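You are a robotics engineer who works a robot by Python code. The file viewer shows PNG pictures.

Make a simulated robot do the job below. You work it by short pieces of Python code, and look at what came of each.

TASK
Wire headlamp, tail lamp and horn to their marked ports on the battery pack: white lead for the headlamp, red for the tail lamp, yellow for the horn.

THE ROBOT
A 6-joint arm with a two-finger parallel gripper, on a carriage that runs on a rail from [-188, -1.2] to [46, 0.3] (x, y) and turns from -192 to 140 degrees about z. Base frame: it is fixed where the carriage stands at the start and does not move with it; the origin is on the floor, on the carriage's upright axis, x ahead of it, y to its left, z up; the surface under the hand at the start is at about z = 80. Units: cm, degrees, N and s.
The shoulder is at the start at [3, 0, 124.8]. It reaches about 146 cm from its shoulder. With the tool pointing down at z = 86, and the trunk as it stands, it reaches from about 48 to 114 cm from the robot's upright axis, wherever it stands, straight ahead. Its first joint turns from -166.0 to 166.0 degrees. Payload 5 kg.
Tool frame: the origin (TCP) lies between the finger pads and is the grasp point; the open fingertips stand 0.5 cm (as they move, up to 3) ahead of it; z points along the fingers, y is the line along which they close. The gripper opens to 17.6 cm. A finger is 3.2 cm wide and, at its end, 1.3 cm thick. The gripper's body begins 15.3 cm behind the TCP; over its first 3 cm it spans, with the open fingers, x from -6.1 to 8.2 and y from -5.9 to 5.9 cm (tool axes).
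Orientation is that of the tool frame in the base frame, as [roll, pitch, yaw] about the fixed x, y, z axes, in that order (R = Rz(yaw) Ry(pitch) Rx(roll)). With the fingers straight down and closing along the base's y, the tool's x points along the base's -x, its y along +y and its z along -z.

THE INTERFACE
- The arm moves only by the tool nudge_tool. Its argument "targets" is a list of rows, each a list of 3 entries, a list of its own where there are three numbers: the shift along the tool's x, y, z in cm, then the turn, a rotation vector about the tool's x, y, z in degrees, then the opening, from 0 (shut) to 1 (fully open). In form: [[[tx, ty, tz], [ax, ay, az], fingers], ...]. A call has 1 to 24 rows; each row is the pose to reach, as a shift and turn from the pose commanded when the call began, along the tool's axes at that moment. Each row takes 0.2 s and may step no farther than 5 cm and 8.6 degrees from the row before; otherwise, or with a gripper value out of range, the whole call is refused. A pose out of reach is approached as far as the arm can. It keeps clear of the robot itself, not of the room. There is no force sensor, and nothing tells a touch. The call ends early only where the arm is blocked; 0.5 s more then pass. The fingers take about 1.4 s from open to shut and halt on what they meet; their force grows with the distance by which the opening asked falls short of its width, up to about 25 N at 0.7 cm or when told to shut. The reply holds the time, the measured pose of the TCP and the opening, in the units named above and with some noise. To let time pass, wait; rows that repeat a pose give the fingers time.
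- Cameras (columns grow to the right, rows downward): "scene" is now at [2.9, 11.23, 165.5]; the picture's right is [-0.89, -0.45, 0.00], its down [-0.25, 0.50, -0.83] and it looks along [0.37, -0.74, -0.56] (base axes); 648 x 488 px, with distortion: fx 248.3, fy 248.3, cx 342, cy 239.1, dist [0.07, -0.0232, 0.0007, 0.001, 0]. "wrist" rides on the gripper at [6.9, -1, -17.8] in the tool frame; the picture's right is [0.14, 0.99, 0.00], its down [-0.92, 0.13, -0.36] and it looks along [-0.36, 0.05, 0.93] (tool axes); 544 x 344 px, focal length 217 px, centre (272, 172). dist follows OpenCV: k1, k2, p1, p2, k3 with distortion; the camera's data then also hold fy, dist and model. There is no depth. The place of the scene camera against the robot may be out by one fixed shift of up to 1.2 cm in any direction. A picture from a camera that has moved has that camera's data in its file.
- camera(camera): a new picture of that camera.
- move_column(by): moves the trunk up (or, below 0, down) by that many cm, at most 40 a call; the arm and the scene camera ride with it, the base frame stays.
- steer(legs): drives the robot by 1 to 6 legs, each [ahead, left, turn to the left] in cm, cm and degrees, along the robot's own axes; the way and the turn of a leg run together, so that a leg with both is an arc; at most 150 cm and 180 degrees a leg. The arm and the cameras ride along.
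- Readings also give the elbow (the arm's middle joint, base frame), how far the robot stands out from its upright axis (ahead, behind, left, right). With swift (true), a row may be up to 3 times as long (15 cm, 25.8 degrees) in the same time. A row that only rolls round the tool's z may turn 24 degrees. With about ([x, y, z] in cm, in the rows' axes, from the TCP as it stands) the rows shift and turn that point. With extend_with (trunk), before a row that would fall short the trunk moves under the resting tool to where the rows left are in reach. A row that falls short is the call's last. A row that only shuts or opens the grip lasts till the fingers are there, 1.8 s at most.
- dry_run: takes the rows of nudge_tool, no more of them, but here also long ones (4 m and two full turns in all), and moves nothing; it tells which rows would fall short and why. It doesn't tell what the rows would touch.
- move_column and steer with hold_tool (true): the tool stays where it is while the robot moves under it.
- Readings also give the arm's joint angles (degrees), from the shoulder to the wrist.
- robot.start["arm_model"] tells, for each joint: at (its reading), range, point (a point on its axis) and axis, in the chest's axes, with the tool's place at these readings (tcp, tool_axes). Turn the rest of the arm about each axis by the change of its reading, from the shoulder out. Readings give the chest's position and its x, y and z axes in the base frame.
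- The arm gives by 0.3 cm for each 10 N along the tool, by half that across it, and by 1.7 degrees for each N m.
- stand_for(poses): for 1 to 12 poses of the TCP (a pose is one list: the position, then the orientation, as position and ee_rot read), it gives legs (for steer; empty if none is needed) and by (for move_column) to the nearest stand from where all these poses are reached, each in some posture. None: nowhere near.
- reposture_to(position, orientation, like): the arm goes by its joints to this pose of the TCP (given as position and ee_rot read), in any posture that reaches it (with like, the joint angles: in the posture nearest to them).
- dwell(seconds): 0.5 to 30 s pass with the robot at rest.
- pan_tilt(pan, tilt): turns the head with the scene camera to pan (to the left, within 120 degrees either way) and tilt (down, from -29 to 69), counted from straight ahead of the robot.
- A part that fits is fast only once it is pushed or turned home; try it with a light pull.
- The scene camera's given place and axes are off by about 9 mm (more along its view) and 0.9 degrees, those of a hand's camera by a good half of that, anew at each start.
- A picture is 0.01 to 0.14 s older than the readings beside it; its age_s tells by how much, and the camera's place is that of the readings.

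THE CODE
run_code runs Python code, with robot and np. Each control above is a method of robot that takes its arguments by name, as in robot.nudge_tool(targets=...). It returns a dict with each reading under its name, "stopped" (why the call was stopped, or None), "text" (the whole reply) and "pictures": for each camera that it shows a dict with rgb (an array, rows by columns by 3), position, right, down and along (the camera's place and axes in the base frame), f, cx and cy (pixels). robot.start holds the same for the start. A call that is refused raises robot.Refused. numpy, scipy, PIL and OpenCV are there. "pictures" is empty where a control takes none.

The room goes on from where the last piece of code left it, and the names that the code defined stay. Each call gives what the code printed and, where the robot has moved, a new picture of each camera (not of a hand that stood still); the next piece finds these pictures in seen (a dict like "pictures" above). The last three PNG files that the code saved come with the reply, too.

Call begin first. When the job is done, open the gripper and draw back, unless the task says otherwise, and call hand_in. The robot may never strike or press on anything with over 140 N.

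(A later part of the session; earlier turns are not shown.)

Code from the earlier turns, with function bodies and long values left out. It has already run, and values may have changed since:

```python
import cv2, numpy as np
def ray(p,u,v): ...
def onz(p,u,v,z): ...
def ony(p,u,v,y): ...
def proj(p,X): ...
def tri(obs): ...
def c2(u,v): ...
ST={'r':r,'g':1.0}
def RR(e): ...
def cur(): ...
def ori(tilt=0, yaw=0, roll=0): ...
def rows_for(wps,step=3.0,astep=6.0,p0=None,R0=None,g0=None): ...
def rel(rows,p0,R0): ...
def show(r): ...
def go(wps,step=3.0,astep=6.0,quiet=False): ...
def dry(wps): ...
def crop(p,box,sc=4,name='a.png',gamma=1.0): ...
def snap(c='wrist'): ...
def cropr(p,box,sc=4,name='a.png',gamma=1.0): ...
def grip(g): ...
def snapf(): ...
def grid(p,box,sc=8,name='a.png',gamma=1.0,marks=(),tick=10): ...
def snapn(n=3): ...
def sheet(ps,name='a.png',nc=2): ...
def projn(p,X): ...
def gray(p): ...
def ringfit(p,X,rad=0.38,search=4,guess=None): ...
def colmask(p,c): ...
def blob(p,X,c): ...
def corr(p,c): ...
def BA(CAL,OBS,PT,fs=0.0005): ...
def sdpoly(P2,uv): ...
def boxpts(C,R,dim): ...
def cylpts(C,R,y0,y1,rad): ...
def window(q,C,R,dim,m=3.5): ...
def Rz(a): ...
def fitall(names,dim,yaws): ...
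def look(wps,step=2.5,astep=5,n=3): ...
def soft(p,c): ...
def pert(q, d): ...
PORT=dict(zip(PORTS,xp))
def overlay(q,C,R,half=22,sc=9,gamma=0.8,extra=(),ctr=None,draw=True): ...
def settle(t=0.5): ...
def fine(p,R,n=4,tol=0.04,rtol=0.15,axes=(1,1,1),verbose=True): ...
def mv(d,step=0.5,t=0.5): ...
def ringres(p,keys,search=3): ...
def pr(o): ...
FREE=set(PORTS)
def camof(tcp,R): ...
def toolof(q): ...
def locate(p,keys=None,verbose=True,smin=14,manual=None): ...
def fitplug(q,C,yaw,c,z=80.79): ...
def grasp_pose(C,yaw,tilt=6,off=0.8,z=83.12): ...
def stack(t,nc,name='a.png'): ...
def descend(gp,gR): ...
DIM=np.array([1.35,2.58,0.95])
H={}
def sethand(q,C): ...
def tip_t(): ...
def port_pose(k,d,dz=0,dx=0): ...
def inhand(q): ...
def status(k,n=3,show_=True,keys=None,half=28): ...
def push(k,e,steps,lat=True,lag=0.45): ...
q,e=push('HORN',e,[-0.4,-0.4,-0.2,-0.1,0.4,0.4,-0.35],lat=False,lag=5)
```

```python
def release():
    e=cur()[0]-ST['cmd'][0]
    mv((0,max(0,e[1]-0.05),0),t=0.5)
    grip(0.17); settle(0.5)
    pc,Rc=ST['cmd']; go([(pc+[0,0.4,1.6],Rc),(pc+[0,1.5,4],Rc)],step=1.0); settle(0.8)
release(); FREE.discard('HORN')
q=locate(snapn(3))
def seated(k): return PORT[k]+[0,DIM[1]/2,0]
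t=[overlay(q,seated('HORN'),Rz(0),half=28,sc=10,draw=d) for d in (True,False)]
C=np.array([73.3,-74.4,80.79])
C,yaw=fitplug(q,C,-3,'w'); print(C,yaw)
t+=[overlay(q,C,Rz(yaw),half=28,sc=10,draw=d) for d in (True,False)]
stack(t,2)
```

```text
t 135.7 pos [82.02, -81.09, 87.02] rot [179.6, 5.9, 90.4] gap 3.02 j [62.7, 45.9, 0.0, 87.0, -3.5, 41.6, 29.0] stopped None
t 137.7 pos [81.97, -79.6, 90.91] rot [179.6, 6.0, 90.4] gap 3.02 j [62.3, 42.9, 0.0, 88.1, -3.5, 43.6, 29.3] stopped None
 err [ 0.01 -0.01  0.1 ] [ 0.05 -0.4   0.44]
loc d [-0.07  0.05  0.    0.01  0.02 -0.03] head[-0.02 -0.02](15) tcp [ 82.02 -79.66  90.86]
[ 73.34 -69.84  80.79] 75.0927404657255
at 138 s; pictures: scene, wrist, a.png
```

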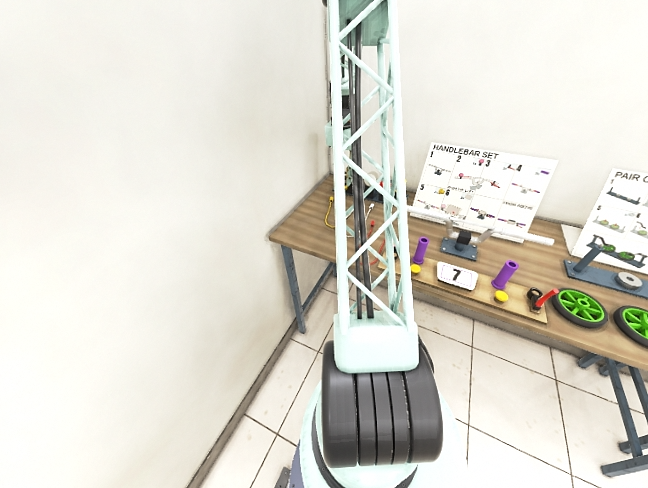

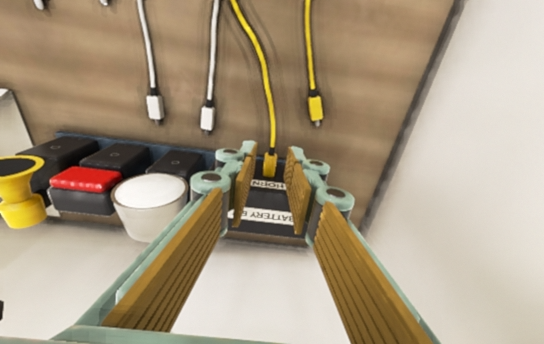

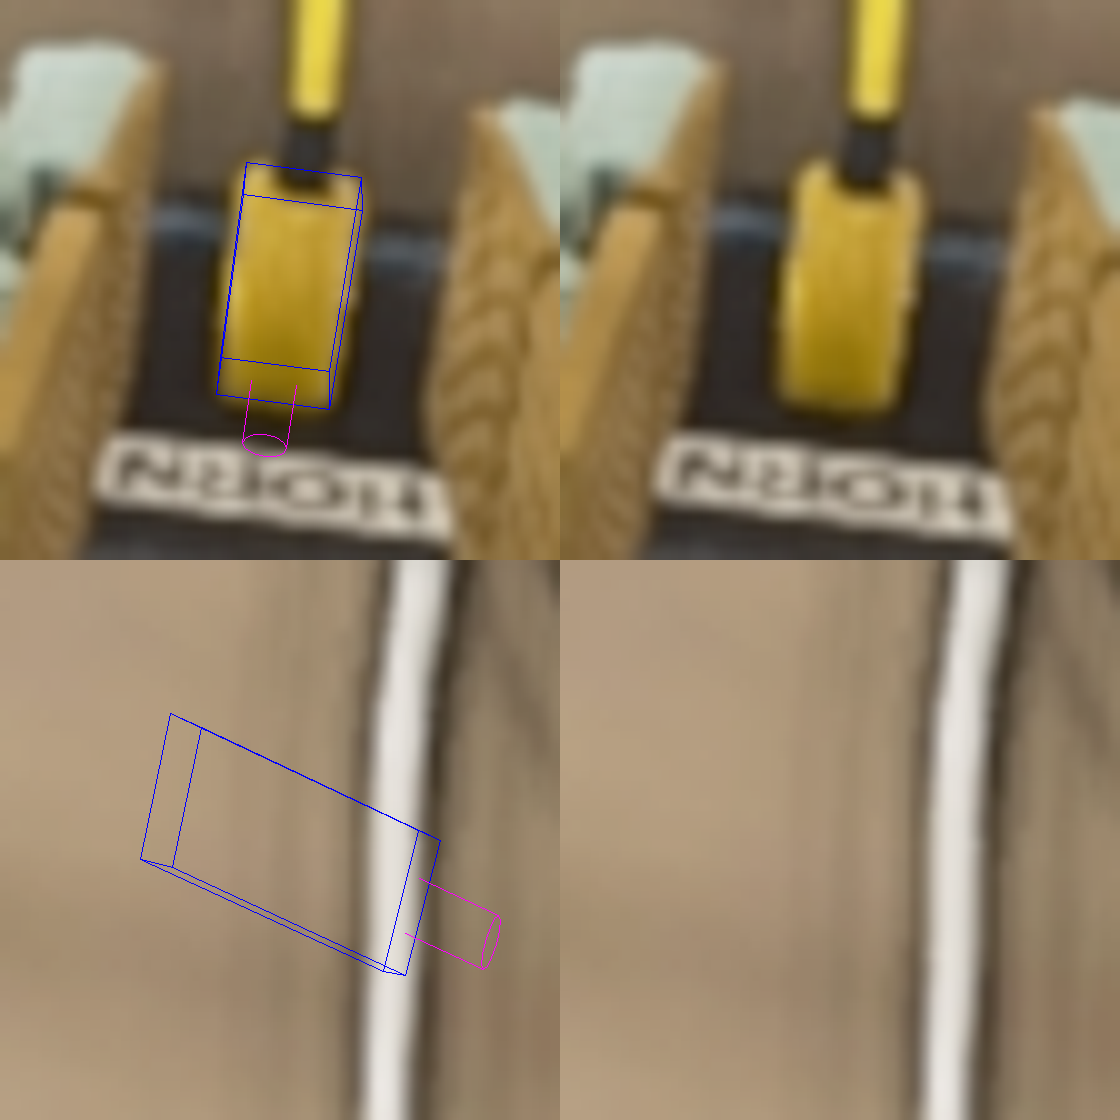

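```python
def soft(p,c):
    I=p['rgbf'] if 'rgbf' in p else p['rgb'].astype(float)
    R_,G_,B_=I[...,0],I[...,1],I[...,2]
    if c=='r': return np.clip(((R_-G_)/(R_+1)-0.2)/0.4,0,1)
    if c=='y': return np.clip(((G_-B_)/(G_+1)-0.27)/0.42,0,1)
    return np.clip((B_-115)/60,0,1)
BIAS=dict(y=1.0,r=0.2,w=-0.3)
Cw2,yw2=fitplug(q,onz(q,208,118,80.79),5,'w'); print(Cw2,yw2)
Cw1,yw1=fitplug(q,onz(q,155,108,80.79),5,'w'); print(Cw1,yw1)
t=[overlay(q,Cw2,Rz(yw2),half=28,sc=10),overlay(q,Cw1,Rz(yw1),half=28,sc=10)]
C,yaw=Cw2,yw2
gp,gR=grasp_pose(C,yaw); grip(0.19)
p=look([((gp[0],gp[1]+0.5,90),gR),(gp+[0,0,1.8],gR)],step=2)
q=locate(p); C,yaw=fitplug(q,C,yaw,'w'); print(C,yaw, 'in tool',q['Rt'].inv().apply(C-q['t']))
stack(t+[overlay(q,C,Rz(yaw),half=28,sc=10,draw=d) for d in (True,False)],2)
```

```text
[ 73.72 -78.74  80.79] -5.865533507080549
[ 67.33 -78.28  80.79] -6.804197088606392
t 139.0 pos [81.98, -79.62, 90.92] rot [179.6, 5.9, 90.4] gap 3.29 j [62.3, 42.9, 0.0, 88.0, -3.4, 43.7, 29.3] stopped None
t 141.2 pos [73.9, -77.8, 84.87] rot [179.8, 6.0, 84.6] gap 3.31 j [66.4, 42.9, 0.0, 97.5, -5.0, 34.2, 32.7] stopped None
 err [ 0.08 -0.1  -0.05] [-0.02 -0.2   0.49]
loc d [-0.05  0.1  -0.04  0.01  0.01 -0.1 ] TAIL[-0.01 -0.01](49) horn[-0.05 -0.08](39) tail[0.05 0.06](24) tcp [ 73.93 -77.72  84.94]
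[ 73.85 -78.66  80.79] -4.509966919136333 in tool [-0.49  0.01  4.23]
at 142 s; pictures: scene, wrist, a.png
```

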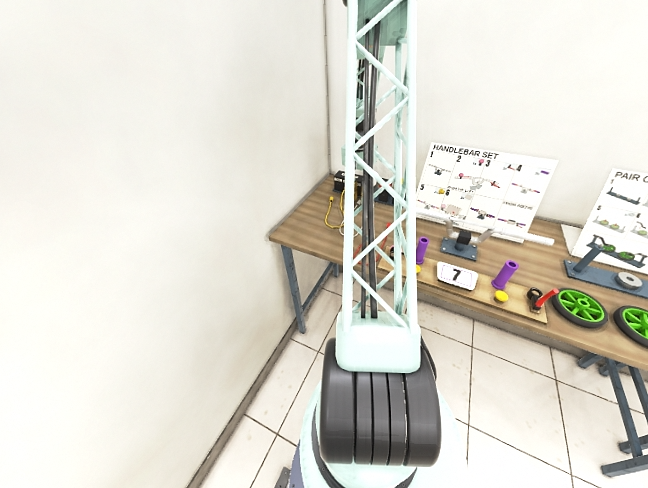

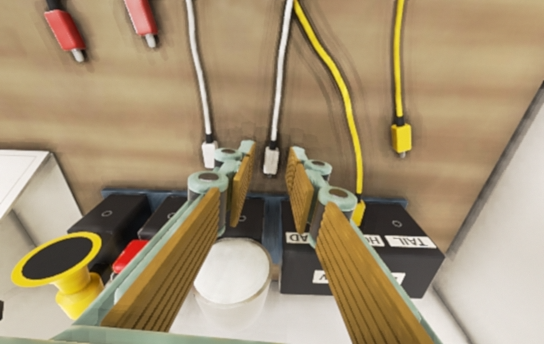

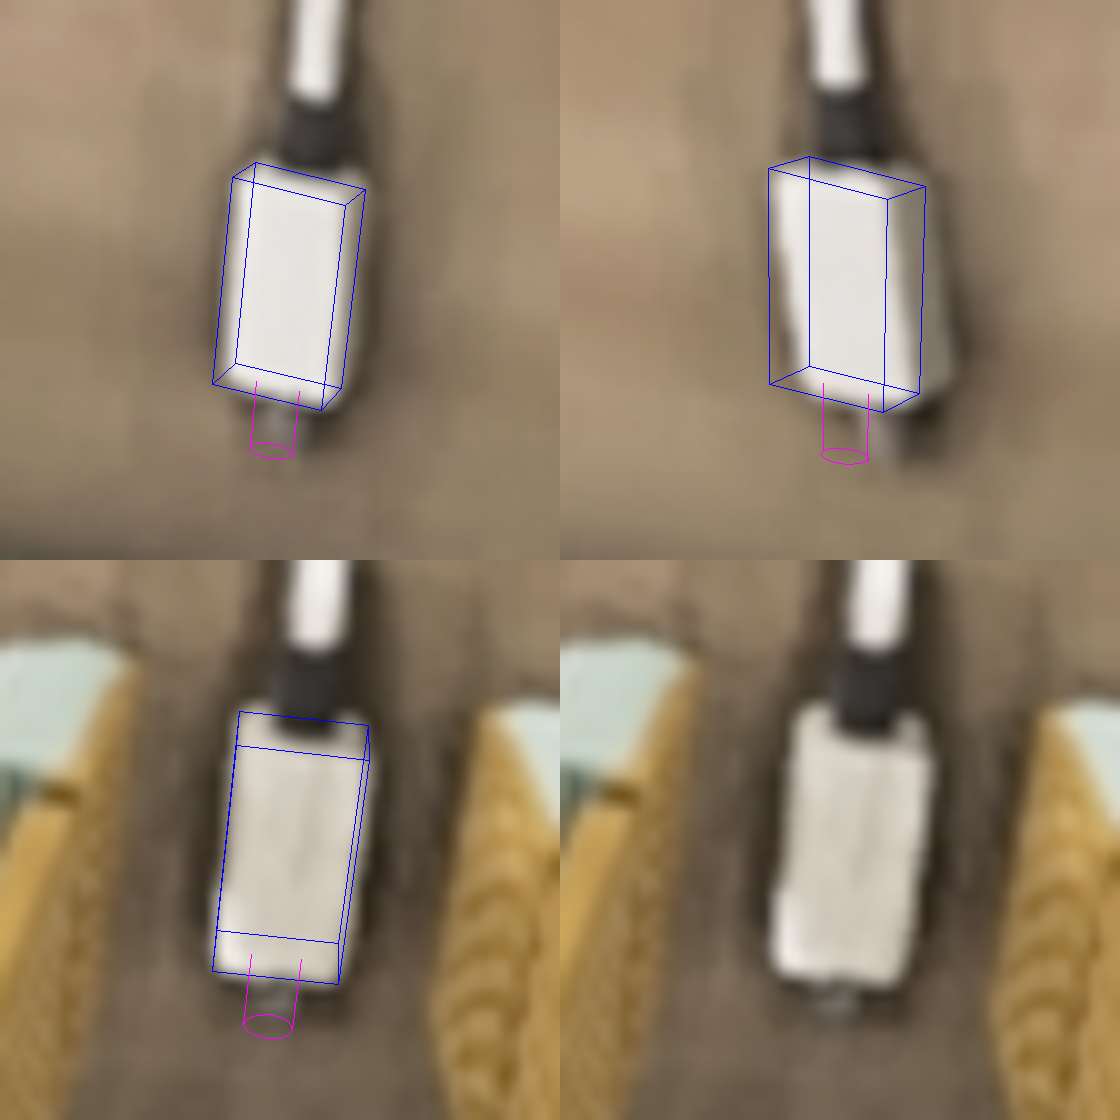

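```python
def pick(C,yaw,c,tilt=6,off=0.8,z=83.12):
    gp,gR=grasp_pose(C,yaw,tilt,off,z)
    descend(gp,gR)
    q0=locate(snapn(3)); C0,y0=fitplug(q0,C,yaw,c); print('refit',C0,y0,'prev',C,yaw)
    grip(0.0); settle(0.8)
    q1=locate(snapn(3))
    sethand(q0,C0); H['C'][1]=-0.03
    stack([overlay(q,*inhand(q),half=28,sc=10,draw=d) for d in (True,False) for q in (q0,q1)],2,'b.png')
    return gp,gR
gp,gR=pick(C,yaw,'w')
```

```text
at [ 74.02 -77.68  83.19] want [ 73.93 -77.62  83.12] cmd [ 73.93 -77.62  83.08]
loc d [-0.07  0.03 -0.   -0.    0.   -0.05] TAIL[-0.01  0.  ](62) horn[-0.01 -0.01](61) tcp [ 74.02 -77.66  83.21]
refit [ 73.85 -78.68  80.79] -4.052509580466109 prev [ 73.85 -78.66  80.79] -4.509966919136333
t 146.0 pos [74.02, -77.68, 83.19] rot [179.8, 6.1, 85.5] gap 1.35 j [66.4, 43.9, 0.0, 97.9, -5.0, 32.8, 31.8] stopped None
loc d [-0.08  0.04 -0.01 -0.   -0.01 -0.04] TAIL[-0.    0.01](59) horn[0.   0.02](57) tail[-0.02 -0.04](73) tcp [ 74.02 -77.66  83.21]
hand [-0.77 -0.09  2.52] [ 0.99  0.   -0.11]
at 147 s; pictures: scene, wrist, a.png, b.png
```

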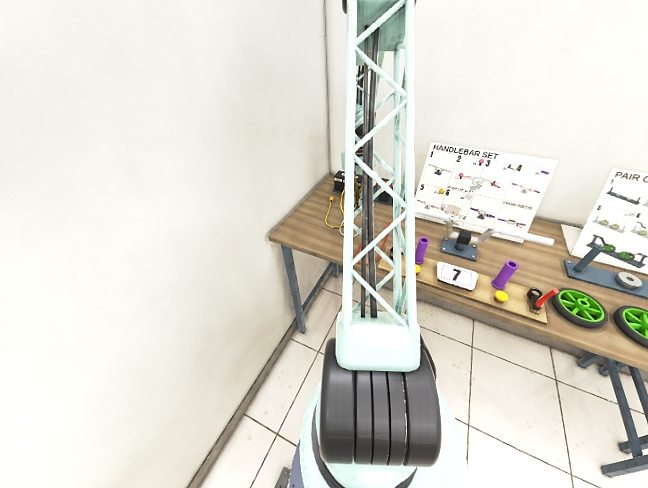

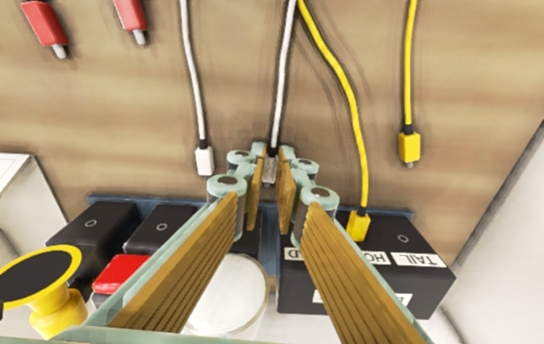

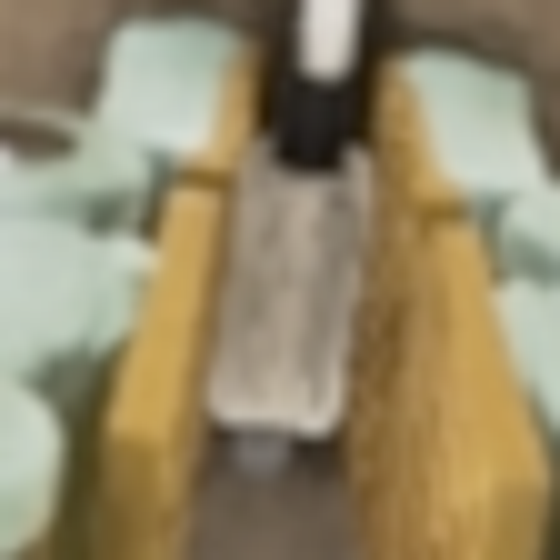

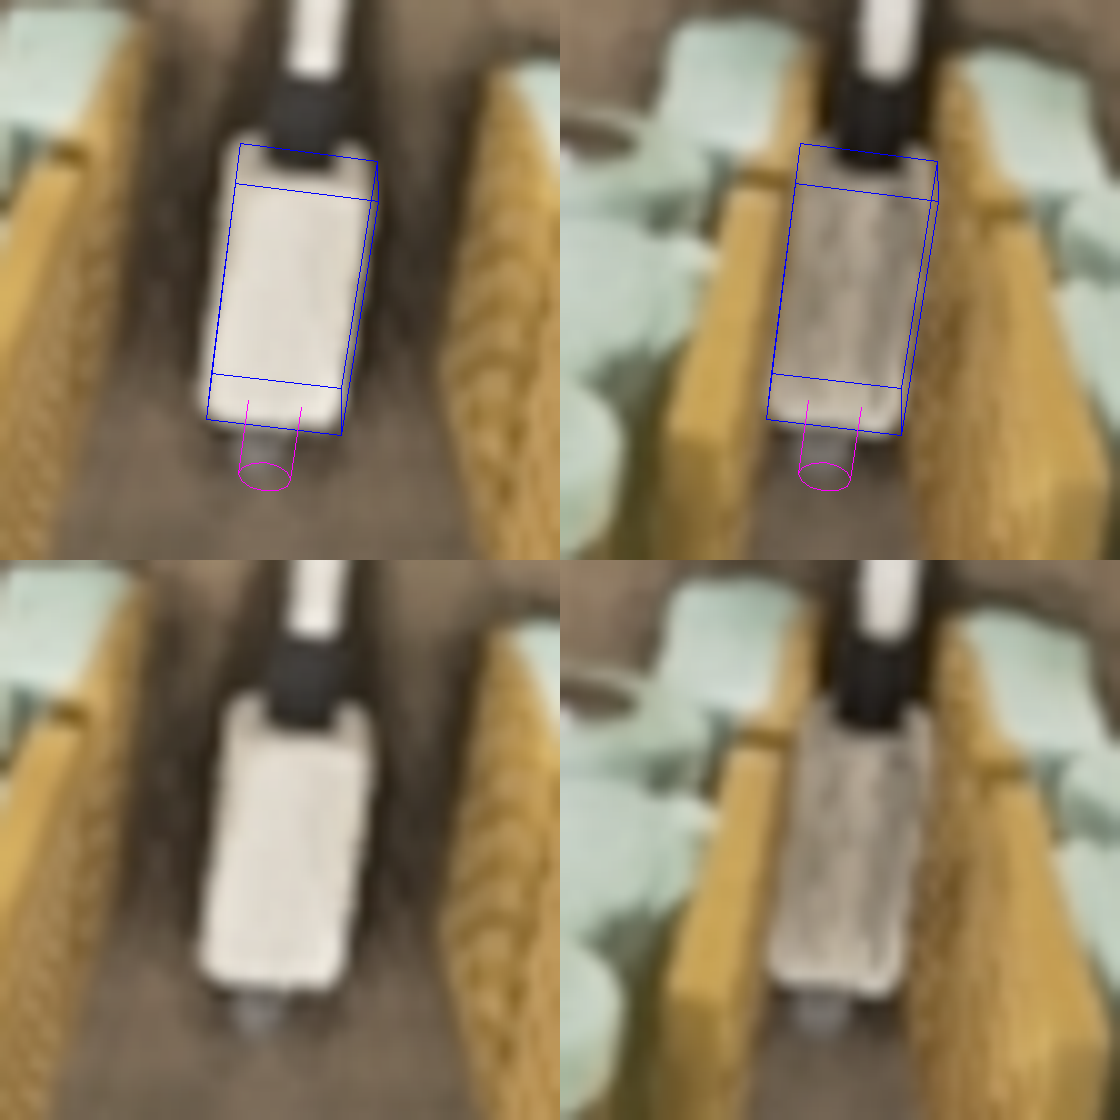

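```python
def approach(k,via=()):
    tp,tR=port_pose(k,2.0)
    go(list(via)+[(tp,tR)],step=1.0,astep=4); settle(1)
    q,e=status(k,show_=False); Cw,Rw=inhand(q)
    t=[overlay(q,Cw,Rw,half=30,sc=9,extra=[PORT[k]] if d else [],draw=d,ctr=(269,182),gamma=0.7) for d in (True,False)]
    mv((-e[0],-(e[1]-0.9),-e[2]),step=0.4,t=1.0)
    q,e=status(k,show_=False)
    mv((-0.8*e[0],-(e[1]-0.45),-0.8*e[2]),step=0.2,t=1.0)
    q,e=status(k,show_=False); Cw,Rw=inhand(q)
    t+=[overlay(q,Cw,Rw,half=30,sc=9,extra=[PORT[k]] if d else [],draw=d,ctr=(269,182),gamma=0.7) for d in (True,False)]
    stack(t,2); return q,e
q,e=approach('HEAD',[(gp+[0,0,3.5],gR)])
```

```text
t 149.0 pos [77.4, -78.13, 87.1] rot [179.5, 6.2, 90.2] gap 1.35 j [64.6, 42.5, 0.0, 94.7, -3.5, 37.0, 27.6] stopped None
 err [-0.12  0.03  0.13] [-0.11 -0.5   0.25]
loc d [-0.01  0.09 -0.    0.01 -0.07 -0.1 ] HEAD[-0.4  -0.06](27) TAIL[0.09 0.14](37) head[ 0.25 -0.2 ](22) horn[-0.04  0.  ](25) tail[0.01 0.08](38) tcp [ 77.51 -78.09  87.1 ]
tip-port [0.02 2.08 0.13] rot [-0.   -0.37  0.14] gap 1.35 meas-cmd [-0.11  0.03  0.11]
loc d [-0.12 -0.01 -0.01 -0.   -0.19 -0.07] TAIL[ 0.05 -0.02](32) head[-0.32  0.12](20) horn[ 0.03 -0.1 ](16) tail[0.1 0. ](33) tcp [ 77.5  -79.3   86.93]
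tip-port [ 0.02  0.86 -0.03] rot [-0.1  -0.45  0.17] gap 1.35 meas-cmd [ 0.12 -0.04  0.15]
loc d [-0.1  -0.13 -0.05 -0.   -0.14  0.09] TAIL[ 0.05 -0.09](38) head[-0.49  0.22](16) horn[ 0.06 -0.11](18) tail[0.13 0.04](31) tcp [ 77.53 -79.71  86.98]
tip-port [0.06 0.46 0.01] rot [ 0.   -0.53  0.24] gap 1.35 meas-cmd [ 0.15 -0.01  0.05]
at 154 s; pictures: scene, wrist, a.png
```

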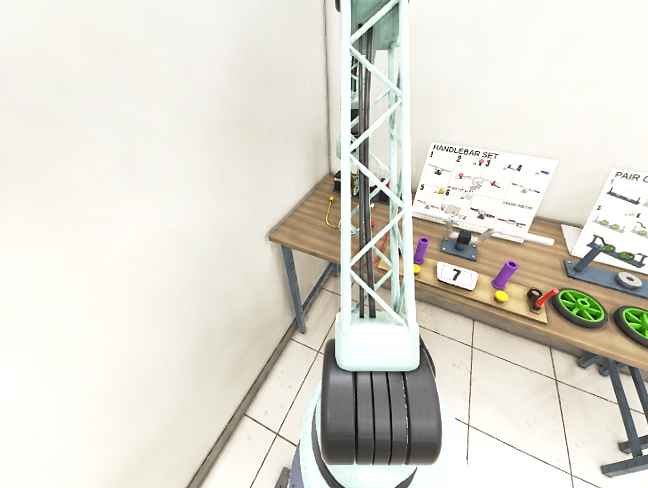

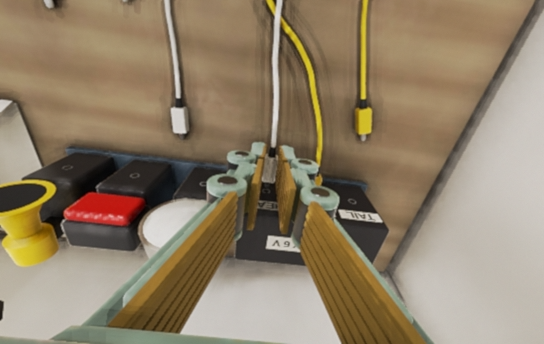

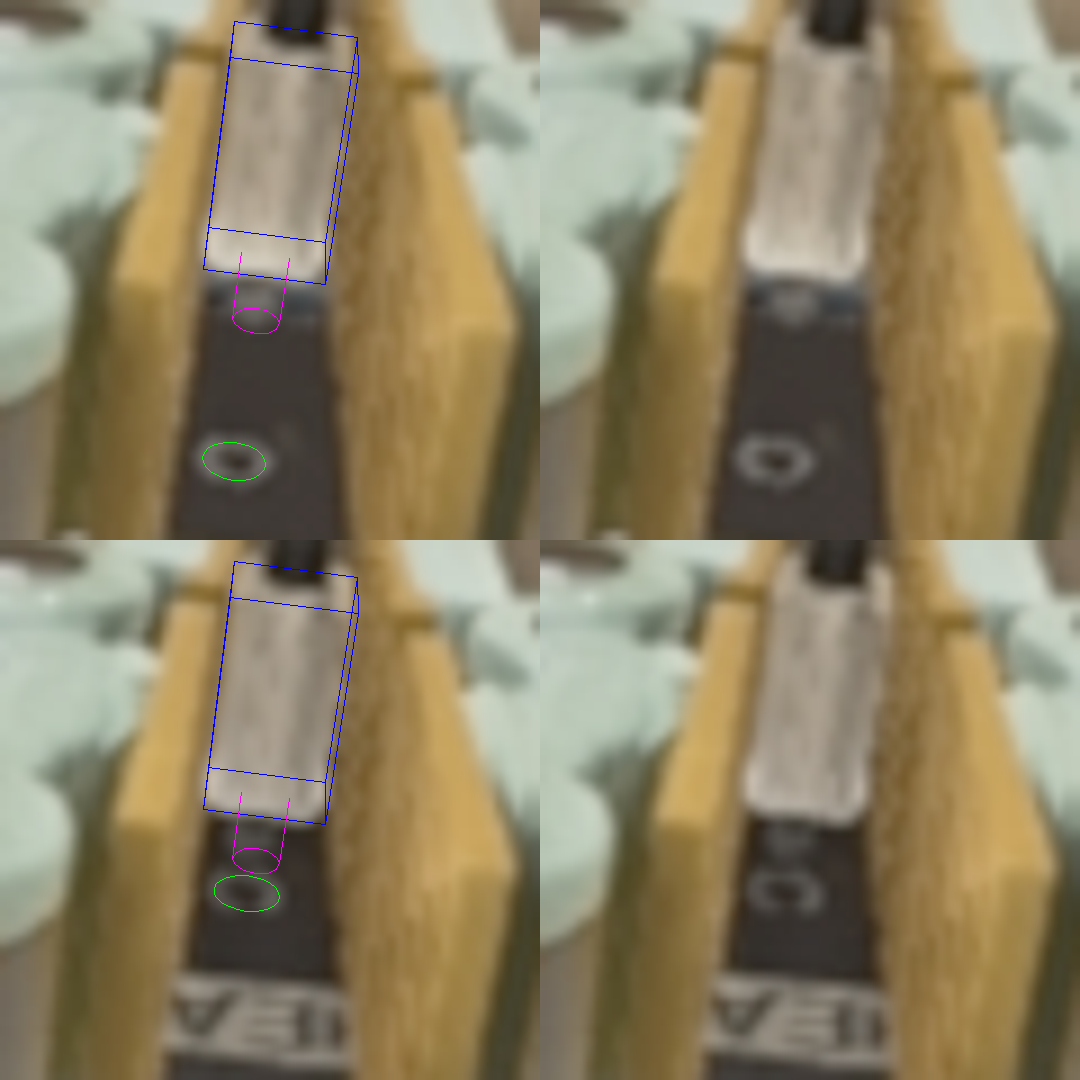

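```python
def insert(k,e,maxlag=0.9,nmax=14):
    ims=[]; y0=e[1]; tot=0; prev=e[1]
    for i in range(nmax):
        g=0.7 if e[1]>0.1 else 0; s_=0.2
        mv((-g*e[0],-s_,-g*e[2]),step=0.2,t=0.6); tot+=s_
        q=locate(snapn(2),verbose=False); tip=q['t']+q['Rt'].apply(tip_t()); e=tip-PORT[k]; Cw,Rw=inhand(q)
        lag=e[1]-(y0-tot)
        print(f'cmd d {y0-tot:.2f} lag {lag:.2f}','tip-port',e,'rot',Rw.as_rotvec(degrees=True),'gap',ST['r']['finger_gap'],'meas-cmd',cur()[0]-ST['cmd'][0],[o[0] for o in q['ob']])
        ims.append(overlay(q,Cw,Rw,half=22,sc=6,gamma=0.65,draw=False,ctr=(269,178)))
        if e[1]<-0.8 and prev-e[1]<0.05 and lag>0.6: print('bottomed'); break
        if lag>maxlag or (e[1]>-0.25 and lag>0.5): print('lagging'); break
        prev=e[1]
    stack(ims,4); return q,e,lag
q,e,lag=insert('HEAD',e)
```

```text
cmd d 0.26 lag -0.01 tip-port [-0.01  0.25  0.02] rot [-0.05 -0.48  0.18] gap 1.35 meas-cmd [0.04 0.11 0.24] ['TAIL', 'horn', 'tail', 'head']
cmd d 0.06 lag 0.00 tip-port [-0.03  0.06  0.01] rot [-0.04 -0.4   0.19] gap 1.35 meas-cmd [ 0.07 -0.02  0.08] ['TAIL', 'horn', 'tail', 'head']
cmd d -0.14 lag -0.03 tip-port [ 0.06 -0.17  0.07] rot [-0.06 -0.33  0.19] gap 1.35 meas-cmd [ 0.14 -0.11  0.3 ] ['TAIL', 'horn', 'tail']
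cmd d -0.34 lag 0.09 tip-port [ 0.06 -0.25  0.1 ] rot [ 0.12 -0.43  0.2 ] gap 1.35 meas-cmd [0.15 0.13 0.3 ] ['TAIL', 'horn', 'tail']
cmd d -0.54 lag 0.19 tip-port [ 0.08 -0.35  0.1 ] rot [ 0.04 -0.46  0.24] gap 1.28 meas-cmd [0.04 0.21 0.33] ['TAIL', 'horn', 'tail', 'head']
cmd d -0.74 lag 0.25 tip-port [ 0.07 -0.49  0.1 ] rot [ 0.3  -0.33  0.2 ] gap 1.28 meas-cmd [0.15 0.33 0.25] ['TAIL', 'tail', 'head']
cmd d -0.94 lag 0.26 tip-port [ 0.06 -0.68  0.08] rot [ 0.19 -0.36  0.18] gap 1.28 meas-cmd [0.07 0.28 0.28] ['TAIL', 'horn', 'tail', 'head']
cmd d -1.14 lag 0.26 tip-port [ 0.05 -0.88  0.09] rot [ 0.27 -0.44  0.25] gap 1.28 meas-cmd [0.12 0.35 0.39] ['TAIL', 'horn', 'tail', 'head']
cmd d -1.34 lag 0.42 tip-port [ 0.05 -0.93  0.09] rot [ 0.47 -0.4   0.26] gap 1.28 meas-cmd [0.1  0.43 0.19] ['TAIL', 'horn', 'tail', 'head']
cmd d -1.54 lag 0.62 tip-port [ 0.05 -0.93  0.1 ] rot [ 0.55 -0.43  0.28] gap 1.28 meas-cmd [0.1  0.62 0.2 ] ['TAIL', 'horn', 'tail', 'head']
bottomed
at 165 s; pictures: scene, wrist, a.png
```

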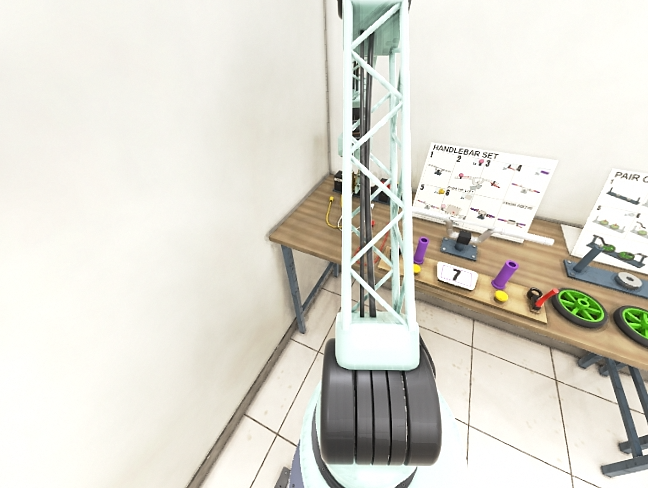

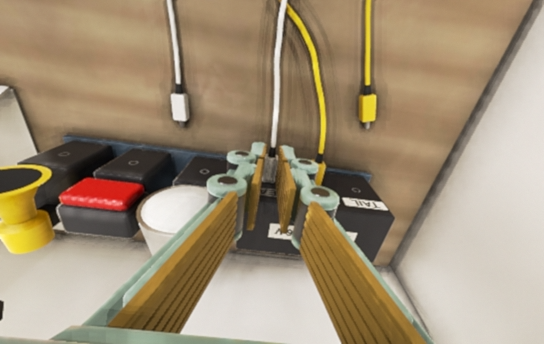

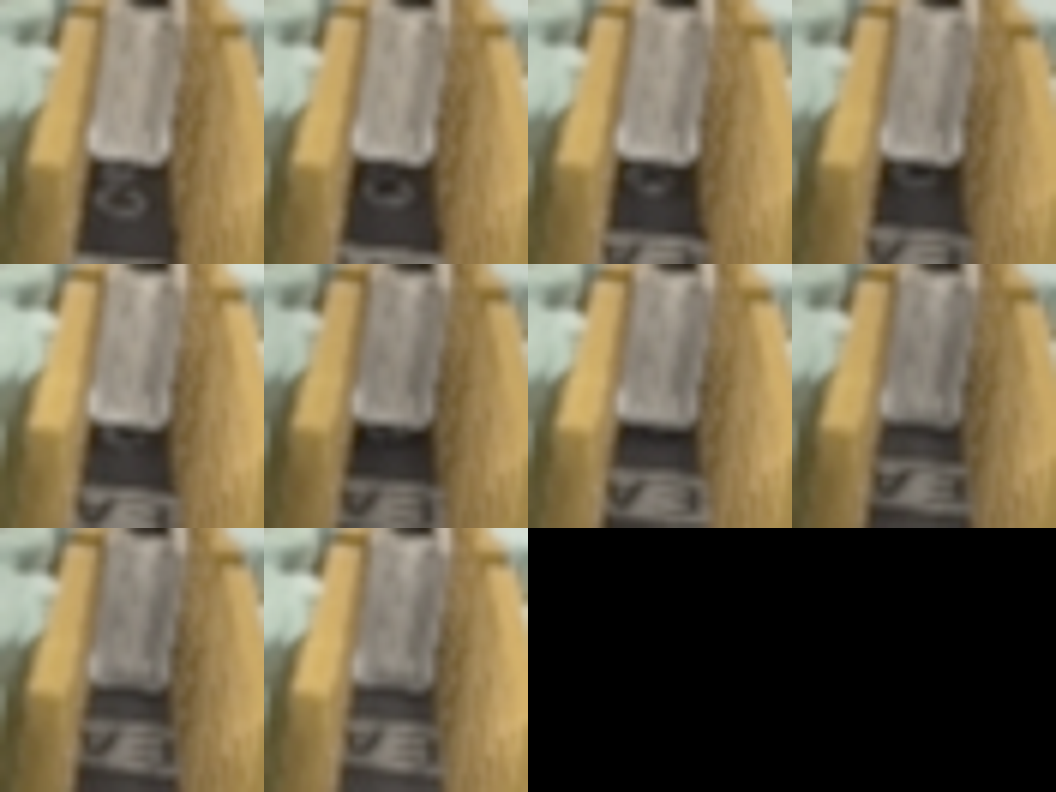

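```python
def tug(k,e):
    l=(cur()[0]-ST['cmd'][0])[1]
    return push(k,e,[-l,-0.2,0.75,-0.35],lat=False,lag=5)
q,e=tug('HEAD',e)
assert e[1]<-0.85
release(); FREE.discard('HEAD')
q=locate(snapn(3))
t=[overlay(q,seated('HEAD'),Rz(0),half=28,sc=10,draw=d) for d in (True,False)]
C,yaw=fitplug(q,Cw1,7,'w'); print(C,yaw)
gp,gR=grasp_pose(C,6); grip(0.19)
p=look([((gp[0],gp[1]+0.5,90),gR),(gp+[0,0,1.8],gR)],step=2)
q=locate(p); C,yaw=fitplug(q,C,yaw,'w'); print(C,yaw, 'in tool',q['Rt'].inv().apply(C-q['t']))
stack(t+[overlay(q,C,Rz(yaw),half=28,sc=10,draw=d) for d in (True,False)],2)
```

```text
cmd d -0.31 tip-port [ 0.05 -0.93  0.1 ] rot [-0.07 -0.43  0.24] gap 1.28 meas-cmd [0.09 0.02 0.17] ['TAIL', 'horn', 'tail', 'head']
cmd d -0.11 tip-port [ 0.05 -0.93  0.1 ] rot [-0.64 -0.56  0.3 ] gap 1.28 meas-cmd [ 0.08 -0.15  0.14] ['TAIL', 'horn', 'tail', 'head']
cmd d -0.86 tip-port [ 0.05 -0.93  0.09] rot [ 0.34 -0.33  0.22] gap 1.28 meas-cmd [0.1  0.55 0.2 ] ['TAIL', 'horn', 'tail', 'head']
cmd d -0.51 tip-port [ 0.05 -0.93  0.1 ] rot [ 0.08 -0.38  0.24] gap 1.28 meas-cmd [0.09 0.21 0.18] ['TAIL', 'horn', 'tail', 'head']
t 172.4 pos [77.54, -81.11, 87.02] rot [179.5, 6.1, 90.1] gap 3.0 j [65.4, 44.5, 0.0, 90.3, -3.4, 39.5, 26.6] stopped None
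t 174.4 pos [77.5, -79.6, 90.78] rot [179.5, 6.1, 90.1] gap 3.0 j [65.0, 41.3, 0.0, 91.4, -3.4, 41.4, 26.8] stopped None
 err [ 0.05  0.07 -0.06] [-0.01 -0.5   0.15]
loc d [ 0.01  0.04 -0.07  0.02 -0.02 -0.02] TAIL[-0.02 -0.01](15) tail[ 0.02 -0.02](16) tcp [ 77.48 -79.66  90.95]
[ 67.41 -78.29  80.79] -0.1911475739004602
t 175.7 pos [77.49, -79.6, 90.83] rot [179.5, 6.1, 90.1] gap 3.28 j [65.0, 41.4, 0.0, 91.3, -3.3, 41.6, 26.8] stopped None
t 178.1 pos [67.51, -77.31, 84.92] rot [-179.9, 6.1, 96.4] gap 3.33 j [71.1, 41.1, 0.0, 101.7, -2.5, 31.4, 14.1] stopped None
 err [ 0.21 -0.06  0.  ] [-0.11  0.09  0.39]
loc d [ 0.01  0.16 -0.02  0.01 -0.04  0.01] TAIL[ 0.02 -0.01](25) horn[-0.01 -0.03](58) tcp [ 67.46 -77.2   84.92]
[ 67.57 -78.19  80.79] 2.8536499898815517 in tool [-0.56  0.    4.22]
at 179 s; pictures: scene, wrist, a.png
```

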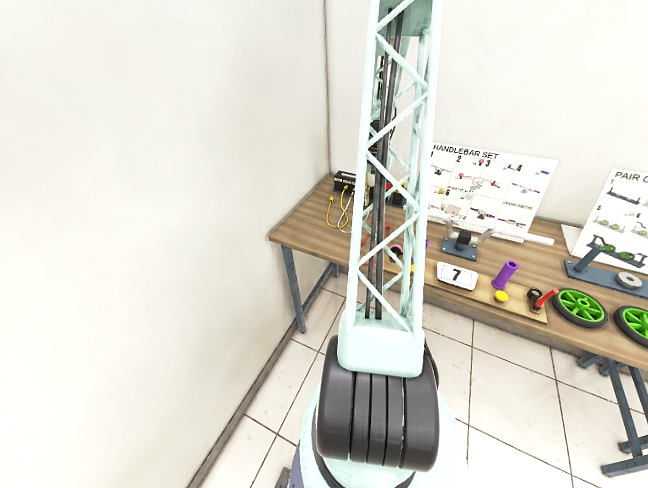

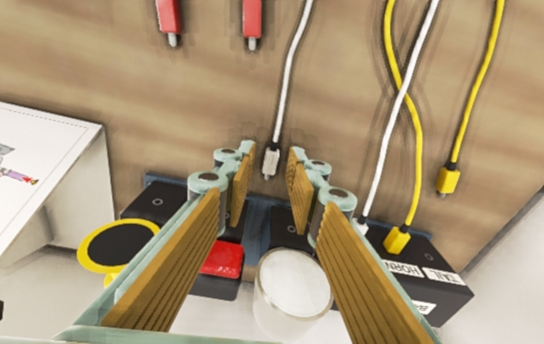

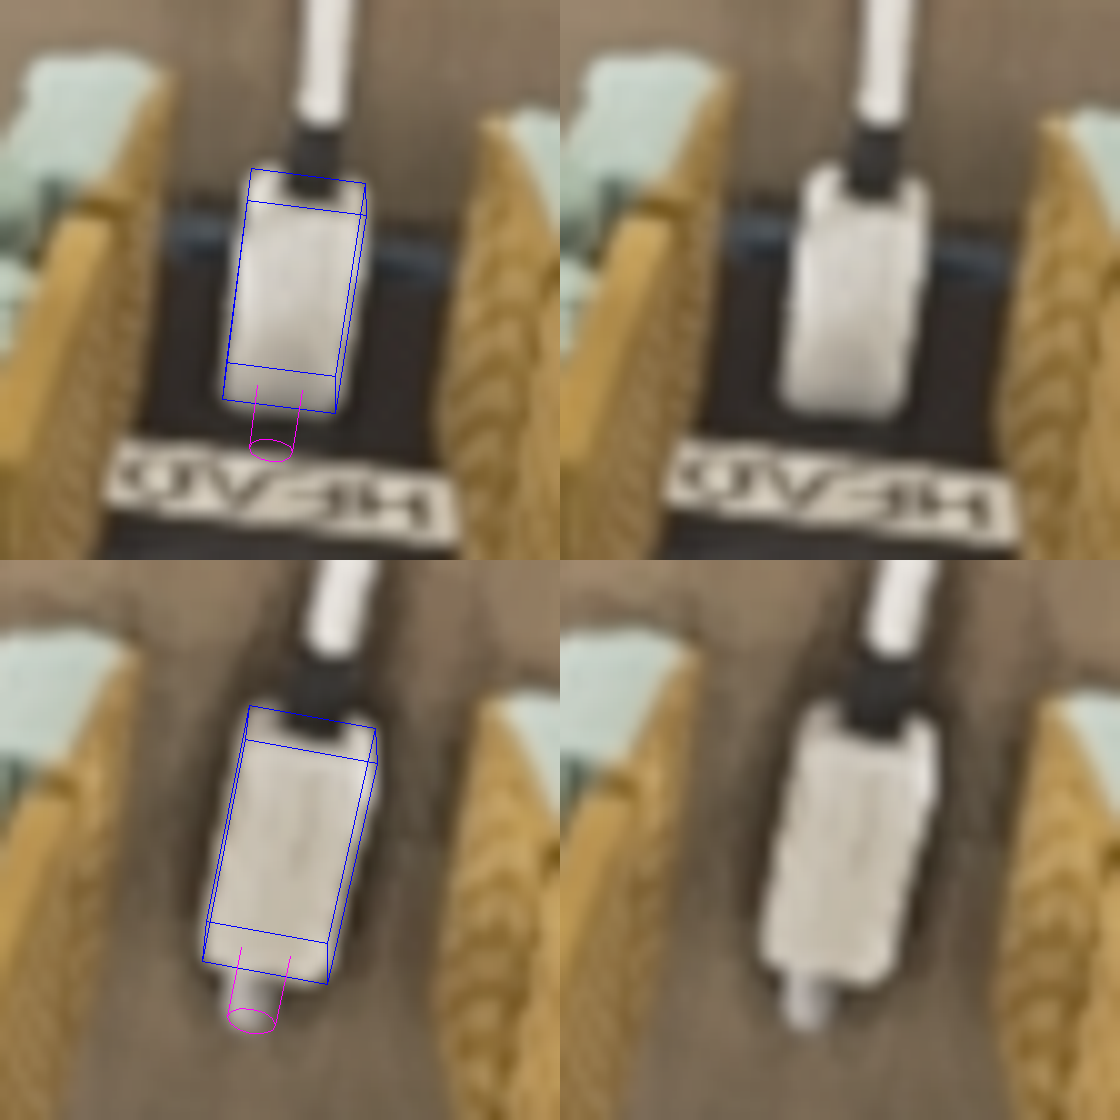

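```python
gp,gR=pick(C,yaw,'w')
assert 1.1<ST['r']['finger_gap']<1.5
q,e=approach('head',[(gp+[0,0,3.5],gR)])
```

```text
at [ 67.52 -77.25  83.09] want [ 67.52 -77.15  83.12] cmd [ 67.52 -77.15  83.05]
loc d [-0.01  0.06 -0.04  0.01 -0.14  0.09] TAIL[ 0.07 -0.  ](27) head[-0.14 -0.02](44) horn[0.06 0.  ](60) tcp [ 67.58 -77.17  83.12]
refit [ 67.55 -78.21  80.79] 3.5714929991965305 prev [ 67.57 -78.19  80.79] 2.8536499898815517
t 183.0 pos [67.52, -77.25, 83.09] rot [180.0, 5.8, 93.2] gap 1.33 j [70.9, 42.4, 0.0, 102.0, -3.3, 30.0, 18.3] stopped None
loc d [ 0.03  0.07 -0.03  0.   -0.04 -0.01] TAIL[0.01 0.  ](28) horn[ 0.01 -0.02](64) tcp [ 67.62 -77.16  83.13]
hand [-0.79 -0.09  2.43] [ 0.99  0.   -0.1 ]
t 185.9 pos [71.26, -78.28, 87.01] rot [179.8, 5.9, 90.2] gap 1.33 j [68.6, 41.2, 0.0, 98.0, -3.3, 35.2, 23.3] stopped None
 err [ 0.16 -0.1   0.15] [ 0.05 -0.2   0.22]
loc d [-0.09  0.04 -0.04  0.01  0.15 -0.04] TAIL[-0.05 -0.01](25) horn[-0.12  0.03](29) tail[ 0.15 -0.04](43) tcp [ 71.24 -78.13  87.03]
tip-port [0.16 2.04 0.18] rot [-0.1  -0.25  0.21] gap 1.33 meas-cmd [ 0.16 -0.09  0.18]
loc d [-0.03  0.07 -0.04  0.01 -0.1  -0.07] TAIL[ 0.06 -0.04](17) head[-0.62  0.12](20) horn[-0.07 -0.12](33) tail[0.62 0.01](21) tcp [ 71.04 -79.4   86.81]
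tip-port [-0.03  0.77 -0.05] rot [-0.1  -0.36  0.27] gap 1.33 meas-cmd [ 0.13 -0.14  0.21]
loc d [-0.11  0.04 -0.04  0.01 -0.23  0.08] TAIL[ 0.1  -0.02](23) head[-0.37  0.02](20) horn[ 0.11 -0.02](34) tcp [ 70.96 -79.59  86.79]
tip-port [-0.1   0.58 -0.07] rot [-0.08 -0.54  0.37] gap 1.33 meas-cmd [0.23 0.05 0.16]
at 190 s; pictures: scene, wrist, b.png, a.png
```

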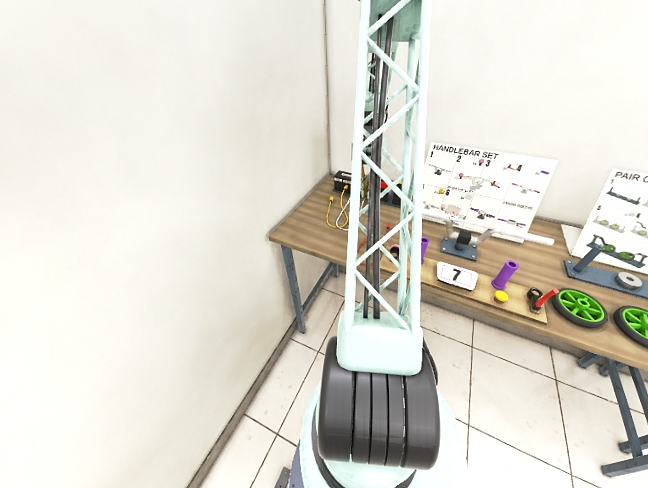

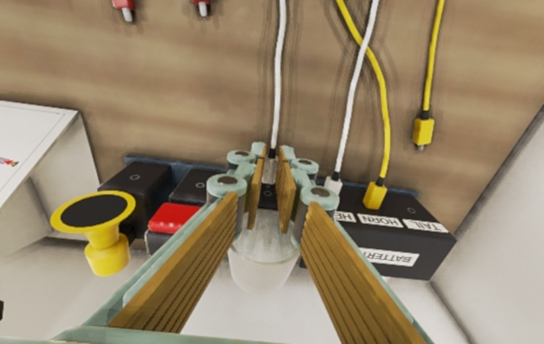

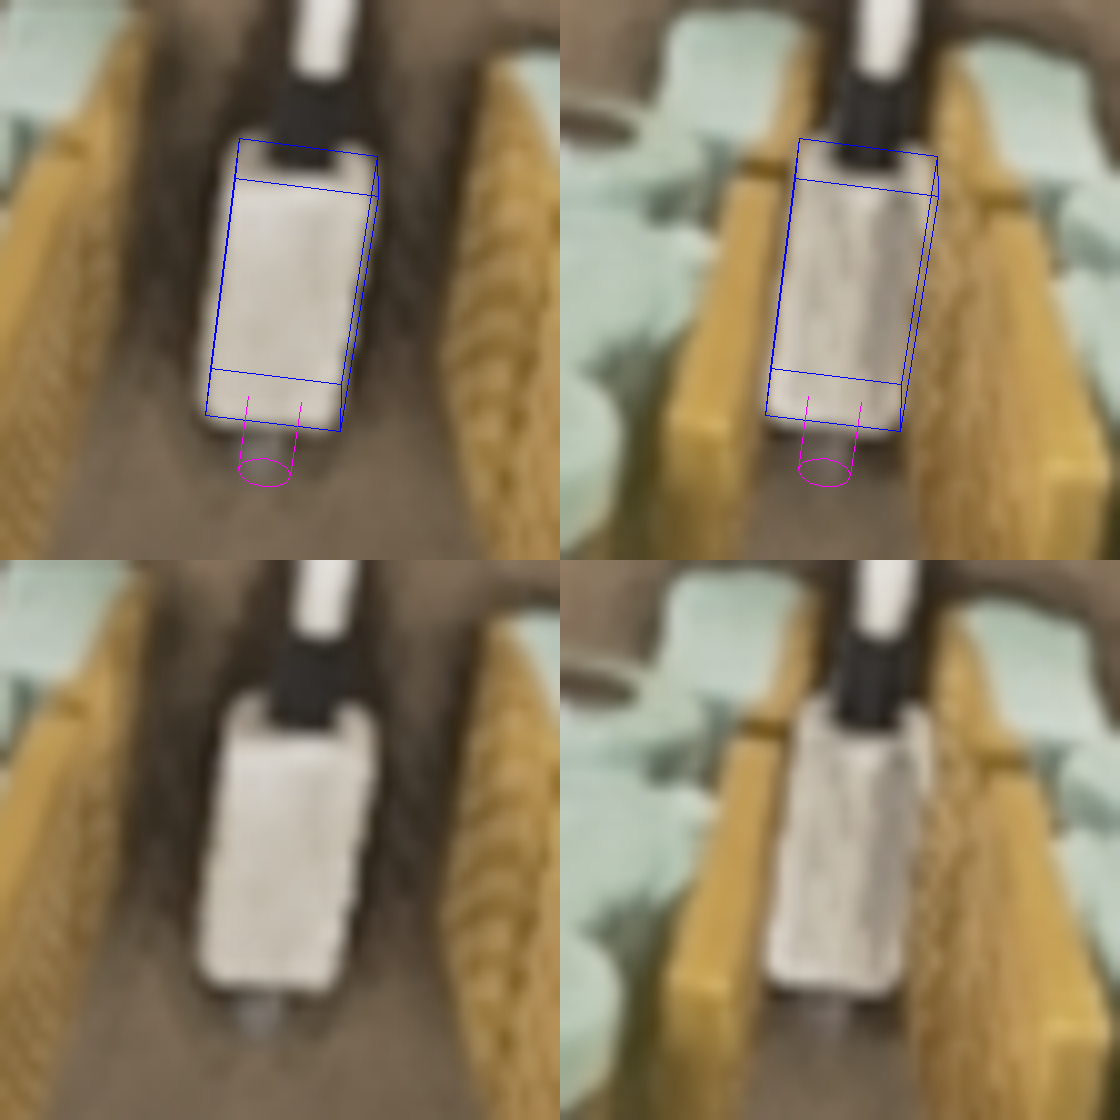

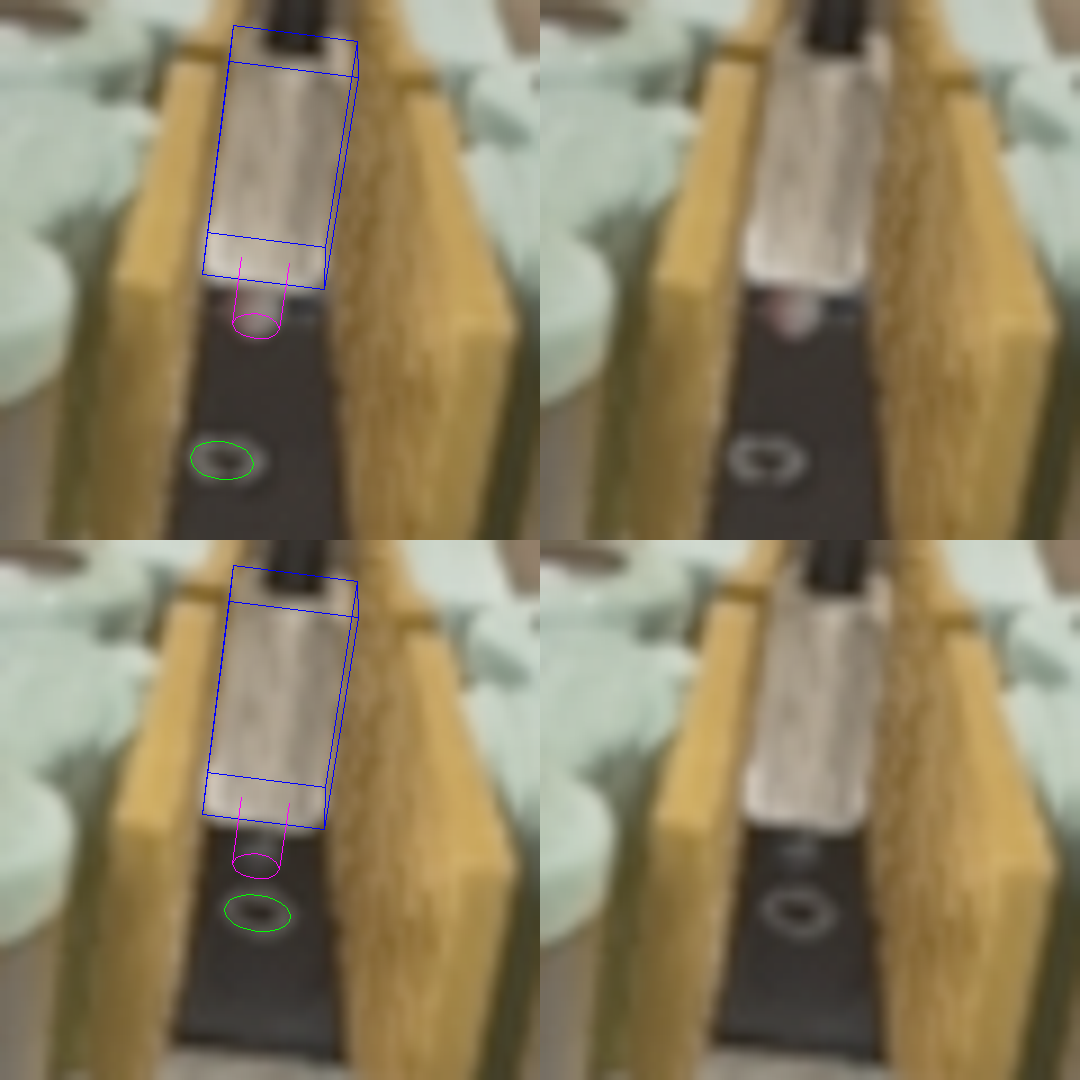

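```python
q,e,lag=insert('head',e)
```

```text
cmd d 0.38 lag 0.03 tip-port [0.07 0.41 0.06] rot [-0.09 -0.16  0.14] gap 1.33 meas-cmd [0.18 0.05 0.17] ['TAIL', 'horn', 'tail']
cmd d 0.18 lag 0.04 tip-port [0.02 0.22 0.06] rot [-0.07 -0.17  0.18] gap 1.33 meas-cmd [0.12 0.01 0.3 ] ['TAIL', 'horn', 'tail']
cmd d -0.02 lag 0.10 tip-port [0.08 0.08 0.1 ] rot [-0.19 -0.48  0.38] gap 1.33 meas-cmd [0.22 0.07 0.26] ['horn', 'tail']
cmd d -0.22 lag 0.12 tip-port [ 0.05 -0.09  0.08] rot [-0.07 -0.57  0.45] gap 1.33 meas-cmd [0.15 0.01 0.32] ['TAIL', 'horn', 'tail']
cmd d -0.42 lag 0.25 tip-port [ 0.06 -0.16  0.05] rot [ 0.07 -0.43  0.42] gap 1.33 meas-cmd [0.14 0.22 0.24] ['TAIL', 'horn', 'tail']
cmd d -0.62 lag 0.29 tip-port [ 0.05 -0.33  0.06] rot [-0.04 -0.48  0.5 ] gap 1.33 meas-cmd [0.14 0.18 0.26] ['TAIL', 'horn', 'tail']
cmd d -0.82 lag 0.42 tip-port [ 0.06 -0.4   0.09] rot [ 0.31 -0.56  0.6 ] gap 1.33 meas-cmd [0.24 0.41 0.23] ['TAIL', 'horn', 'tail']
cmd d -1.02 lag 0.24 tip-port [ 0.05 -0.77  0.09] rot [ 0.1  -0.56  0.56] gap 1.33 meas-cmd [0.19 0.29 0.3 ] ['TAIL', 'horn', 'tail']
cmd d -1.22 lag 0.37 tip-port [ 0.06 -0.85  0.07] rot [ 0.27 -0.46  0.52] gap 1.33 meas-cmd [0.16 0.41 0.36] ['TAIL', 'horn', 'tail']
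cmd d -1.42 lag 0.57 tip-port [ 0.06 -0.85  0.08] rot [ 0.39 -0.45  0.42] gap 1.33 meas-cmd [0.17 0.6  0.37] ['TAIL', 'horn', 'tail']
cmd d -1.62 lag 0.76 tip-port [ 0.05 -0.86  0.06] rot [ 0.77 -0.47  0.53] gap 1.33 meas-cmd [0.17 0.79 0.38] ['TAIL', 'horn', 'tail']
bottomed
at 203 s; pictures: scene, wrist, a.png
```

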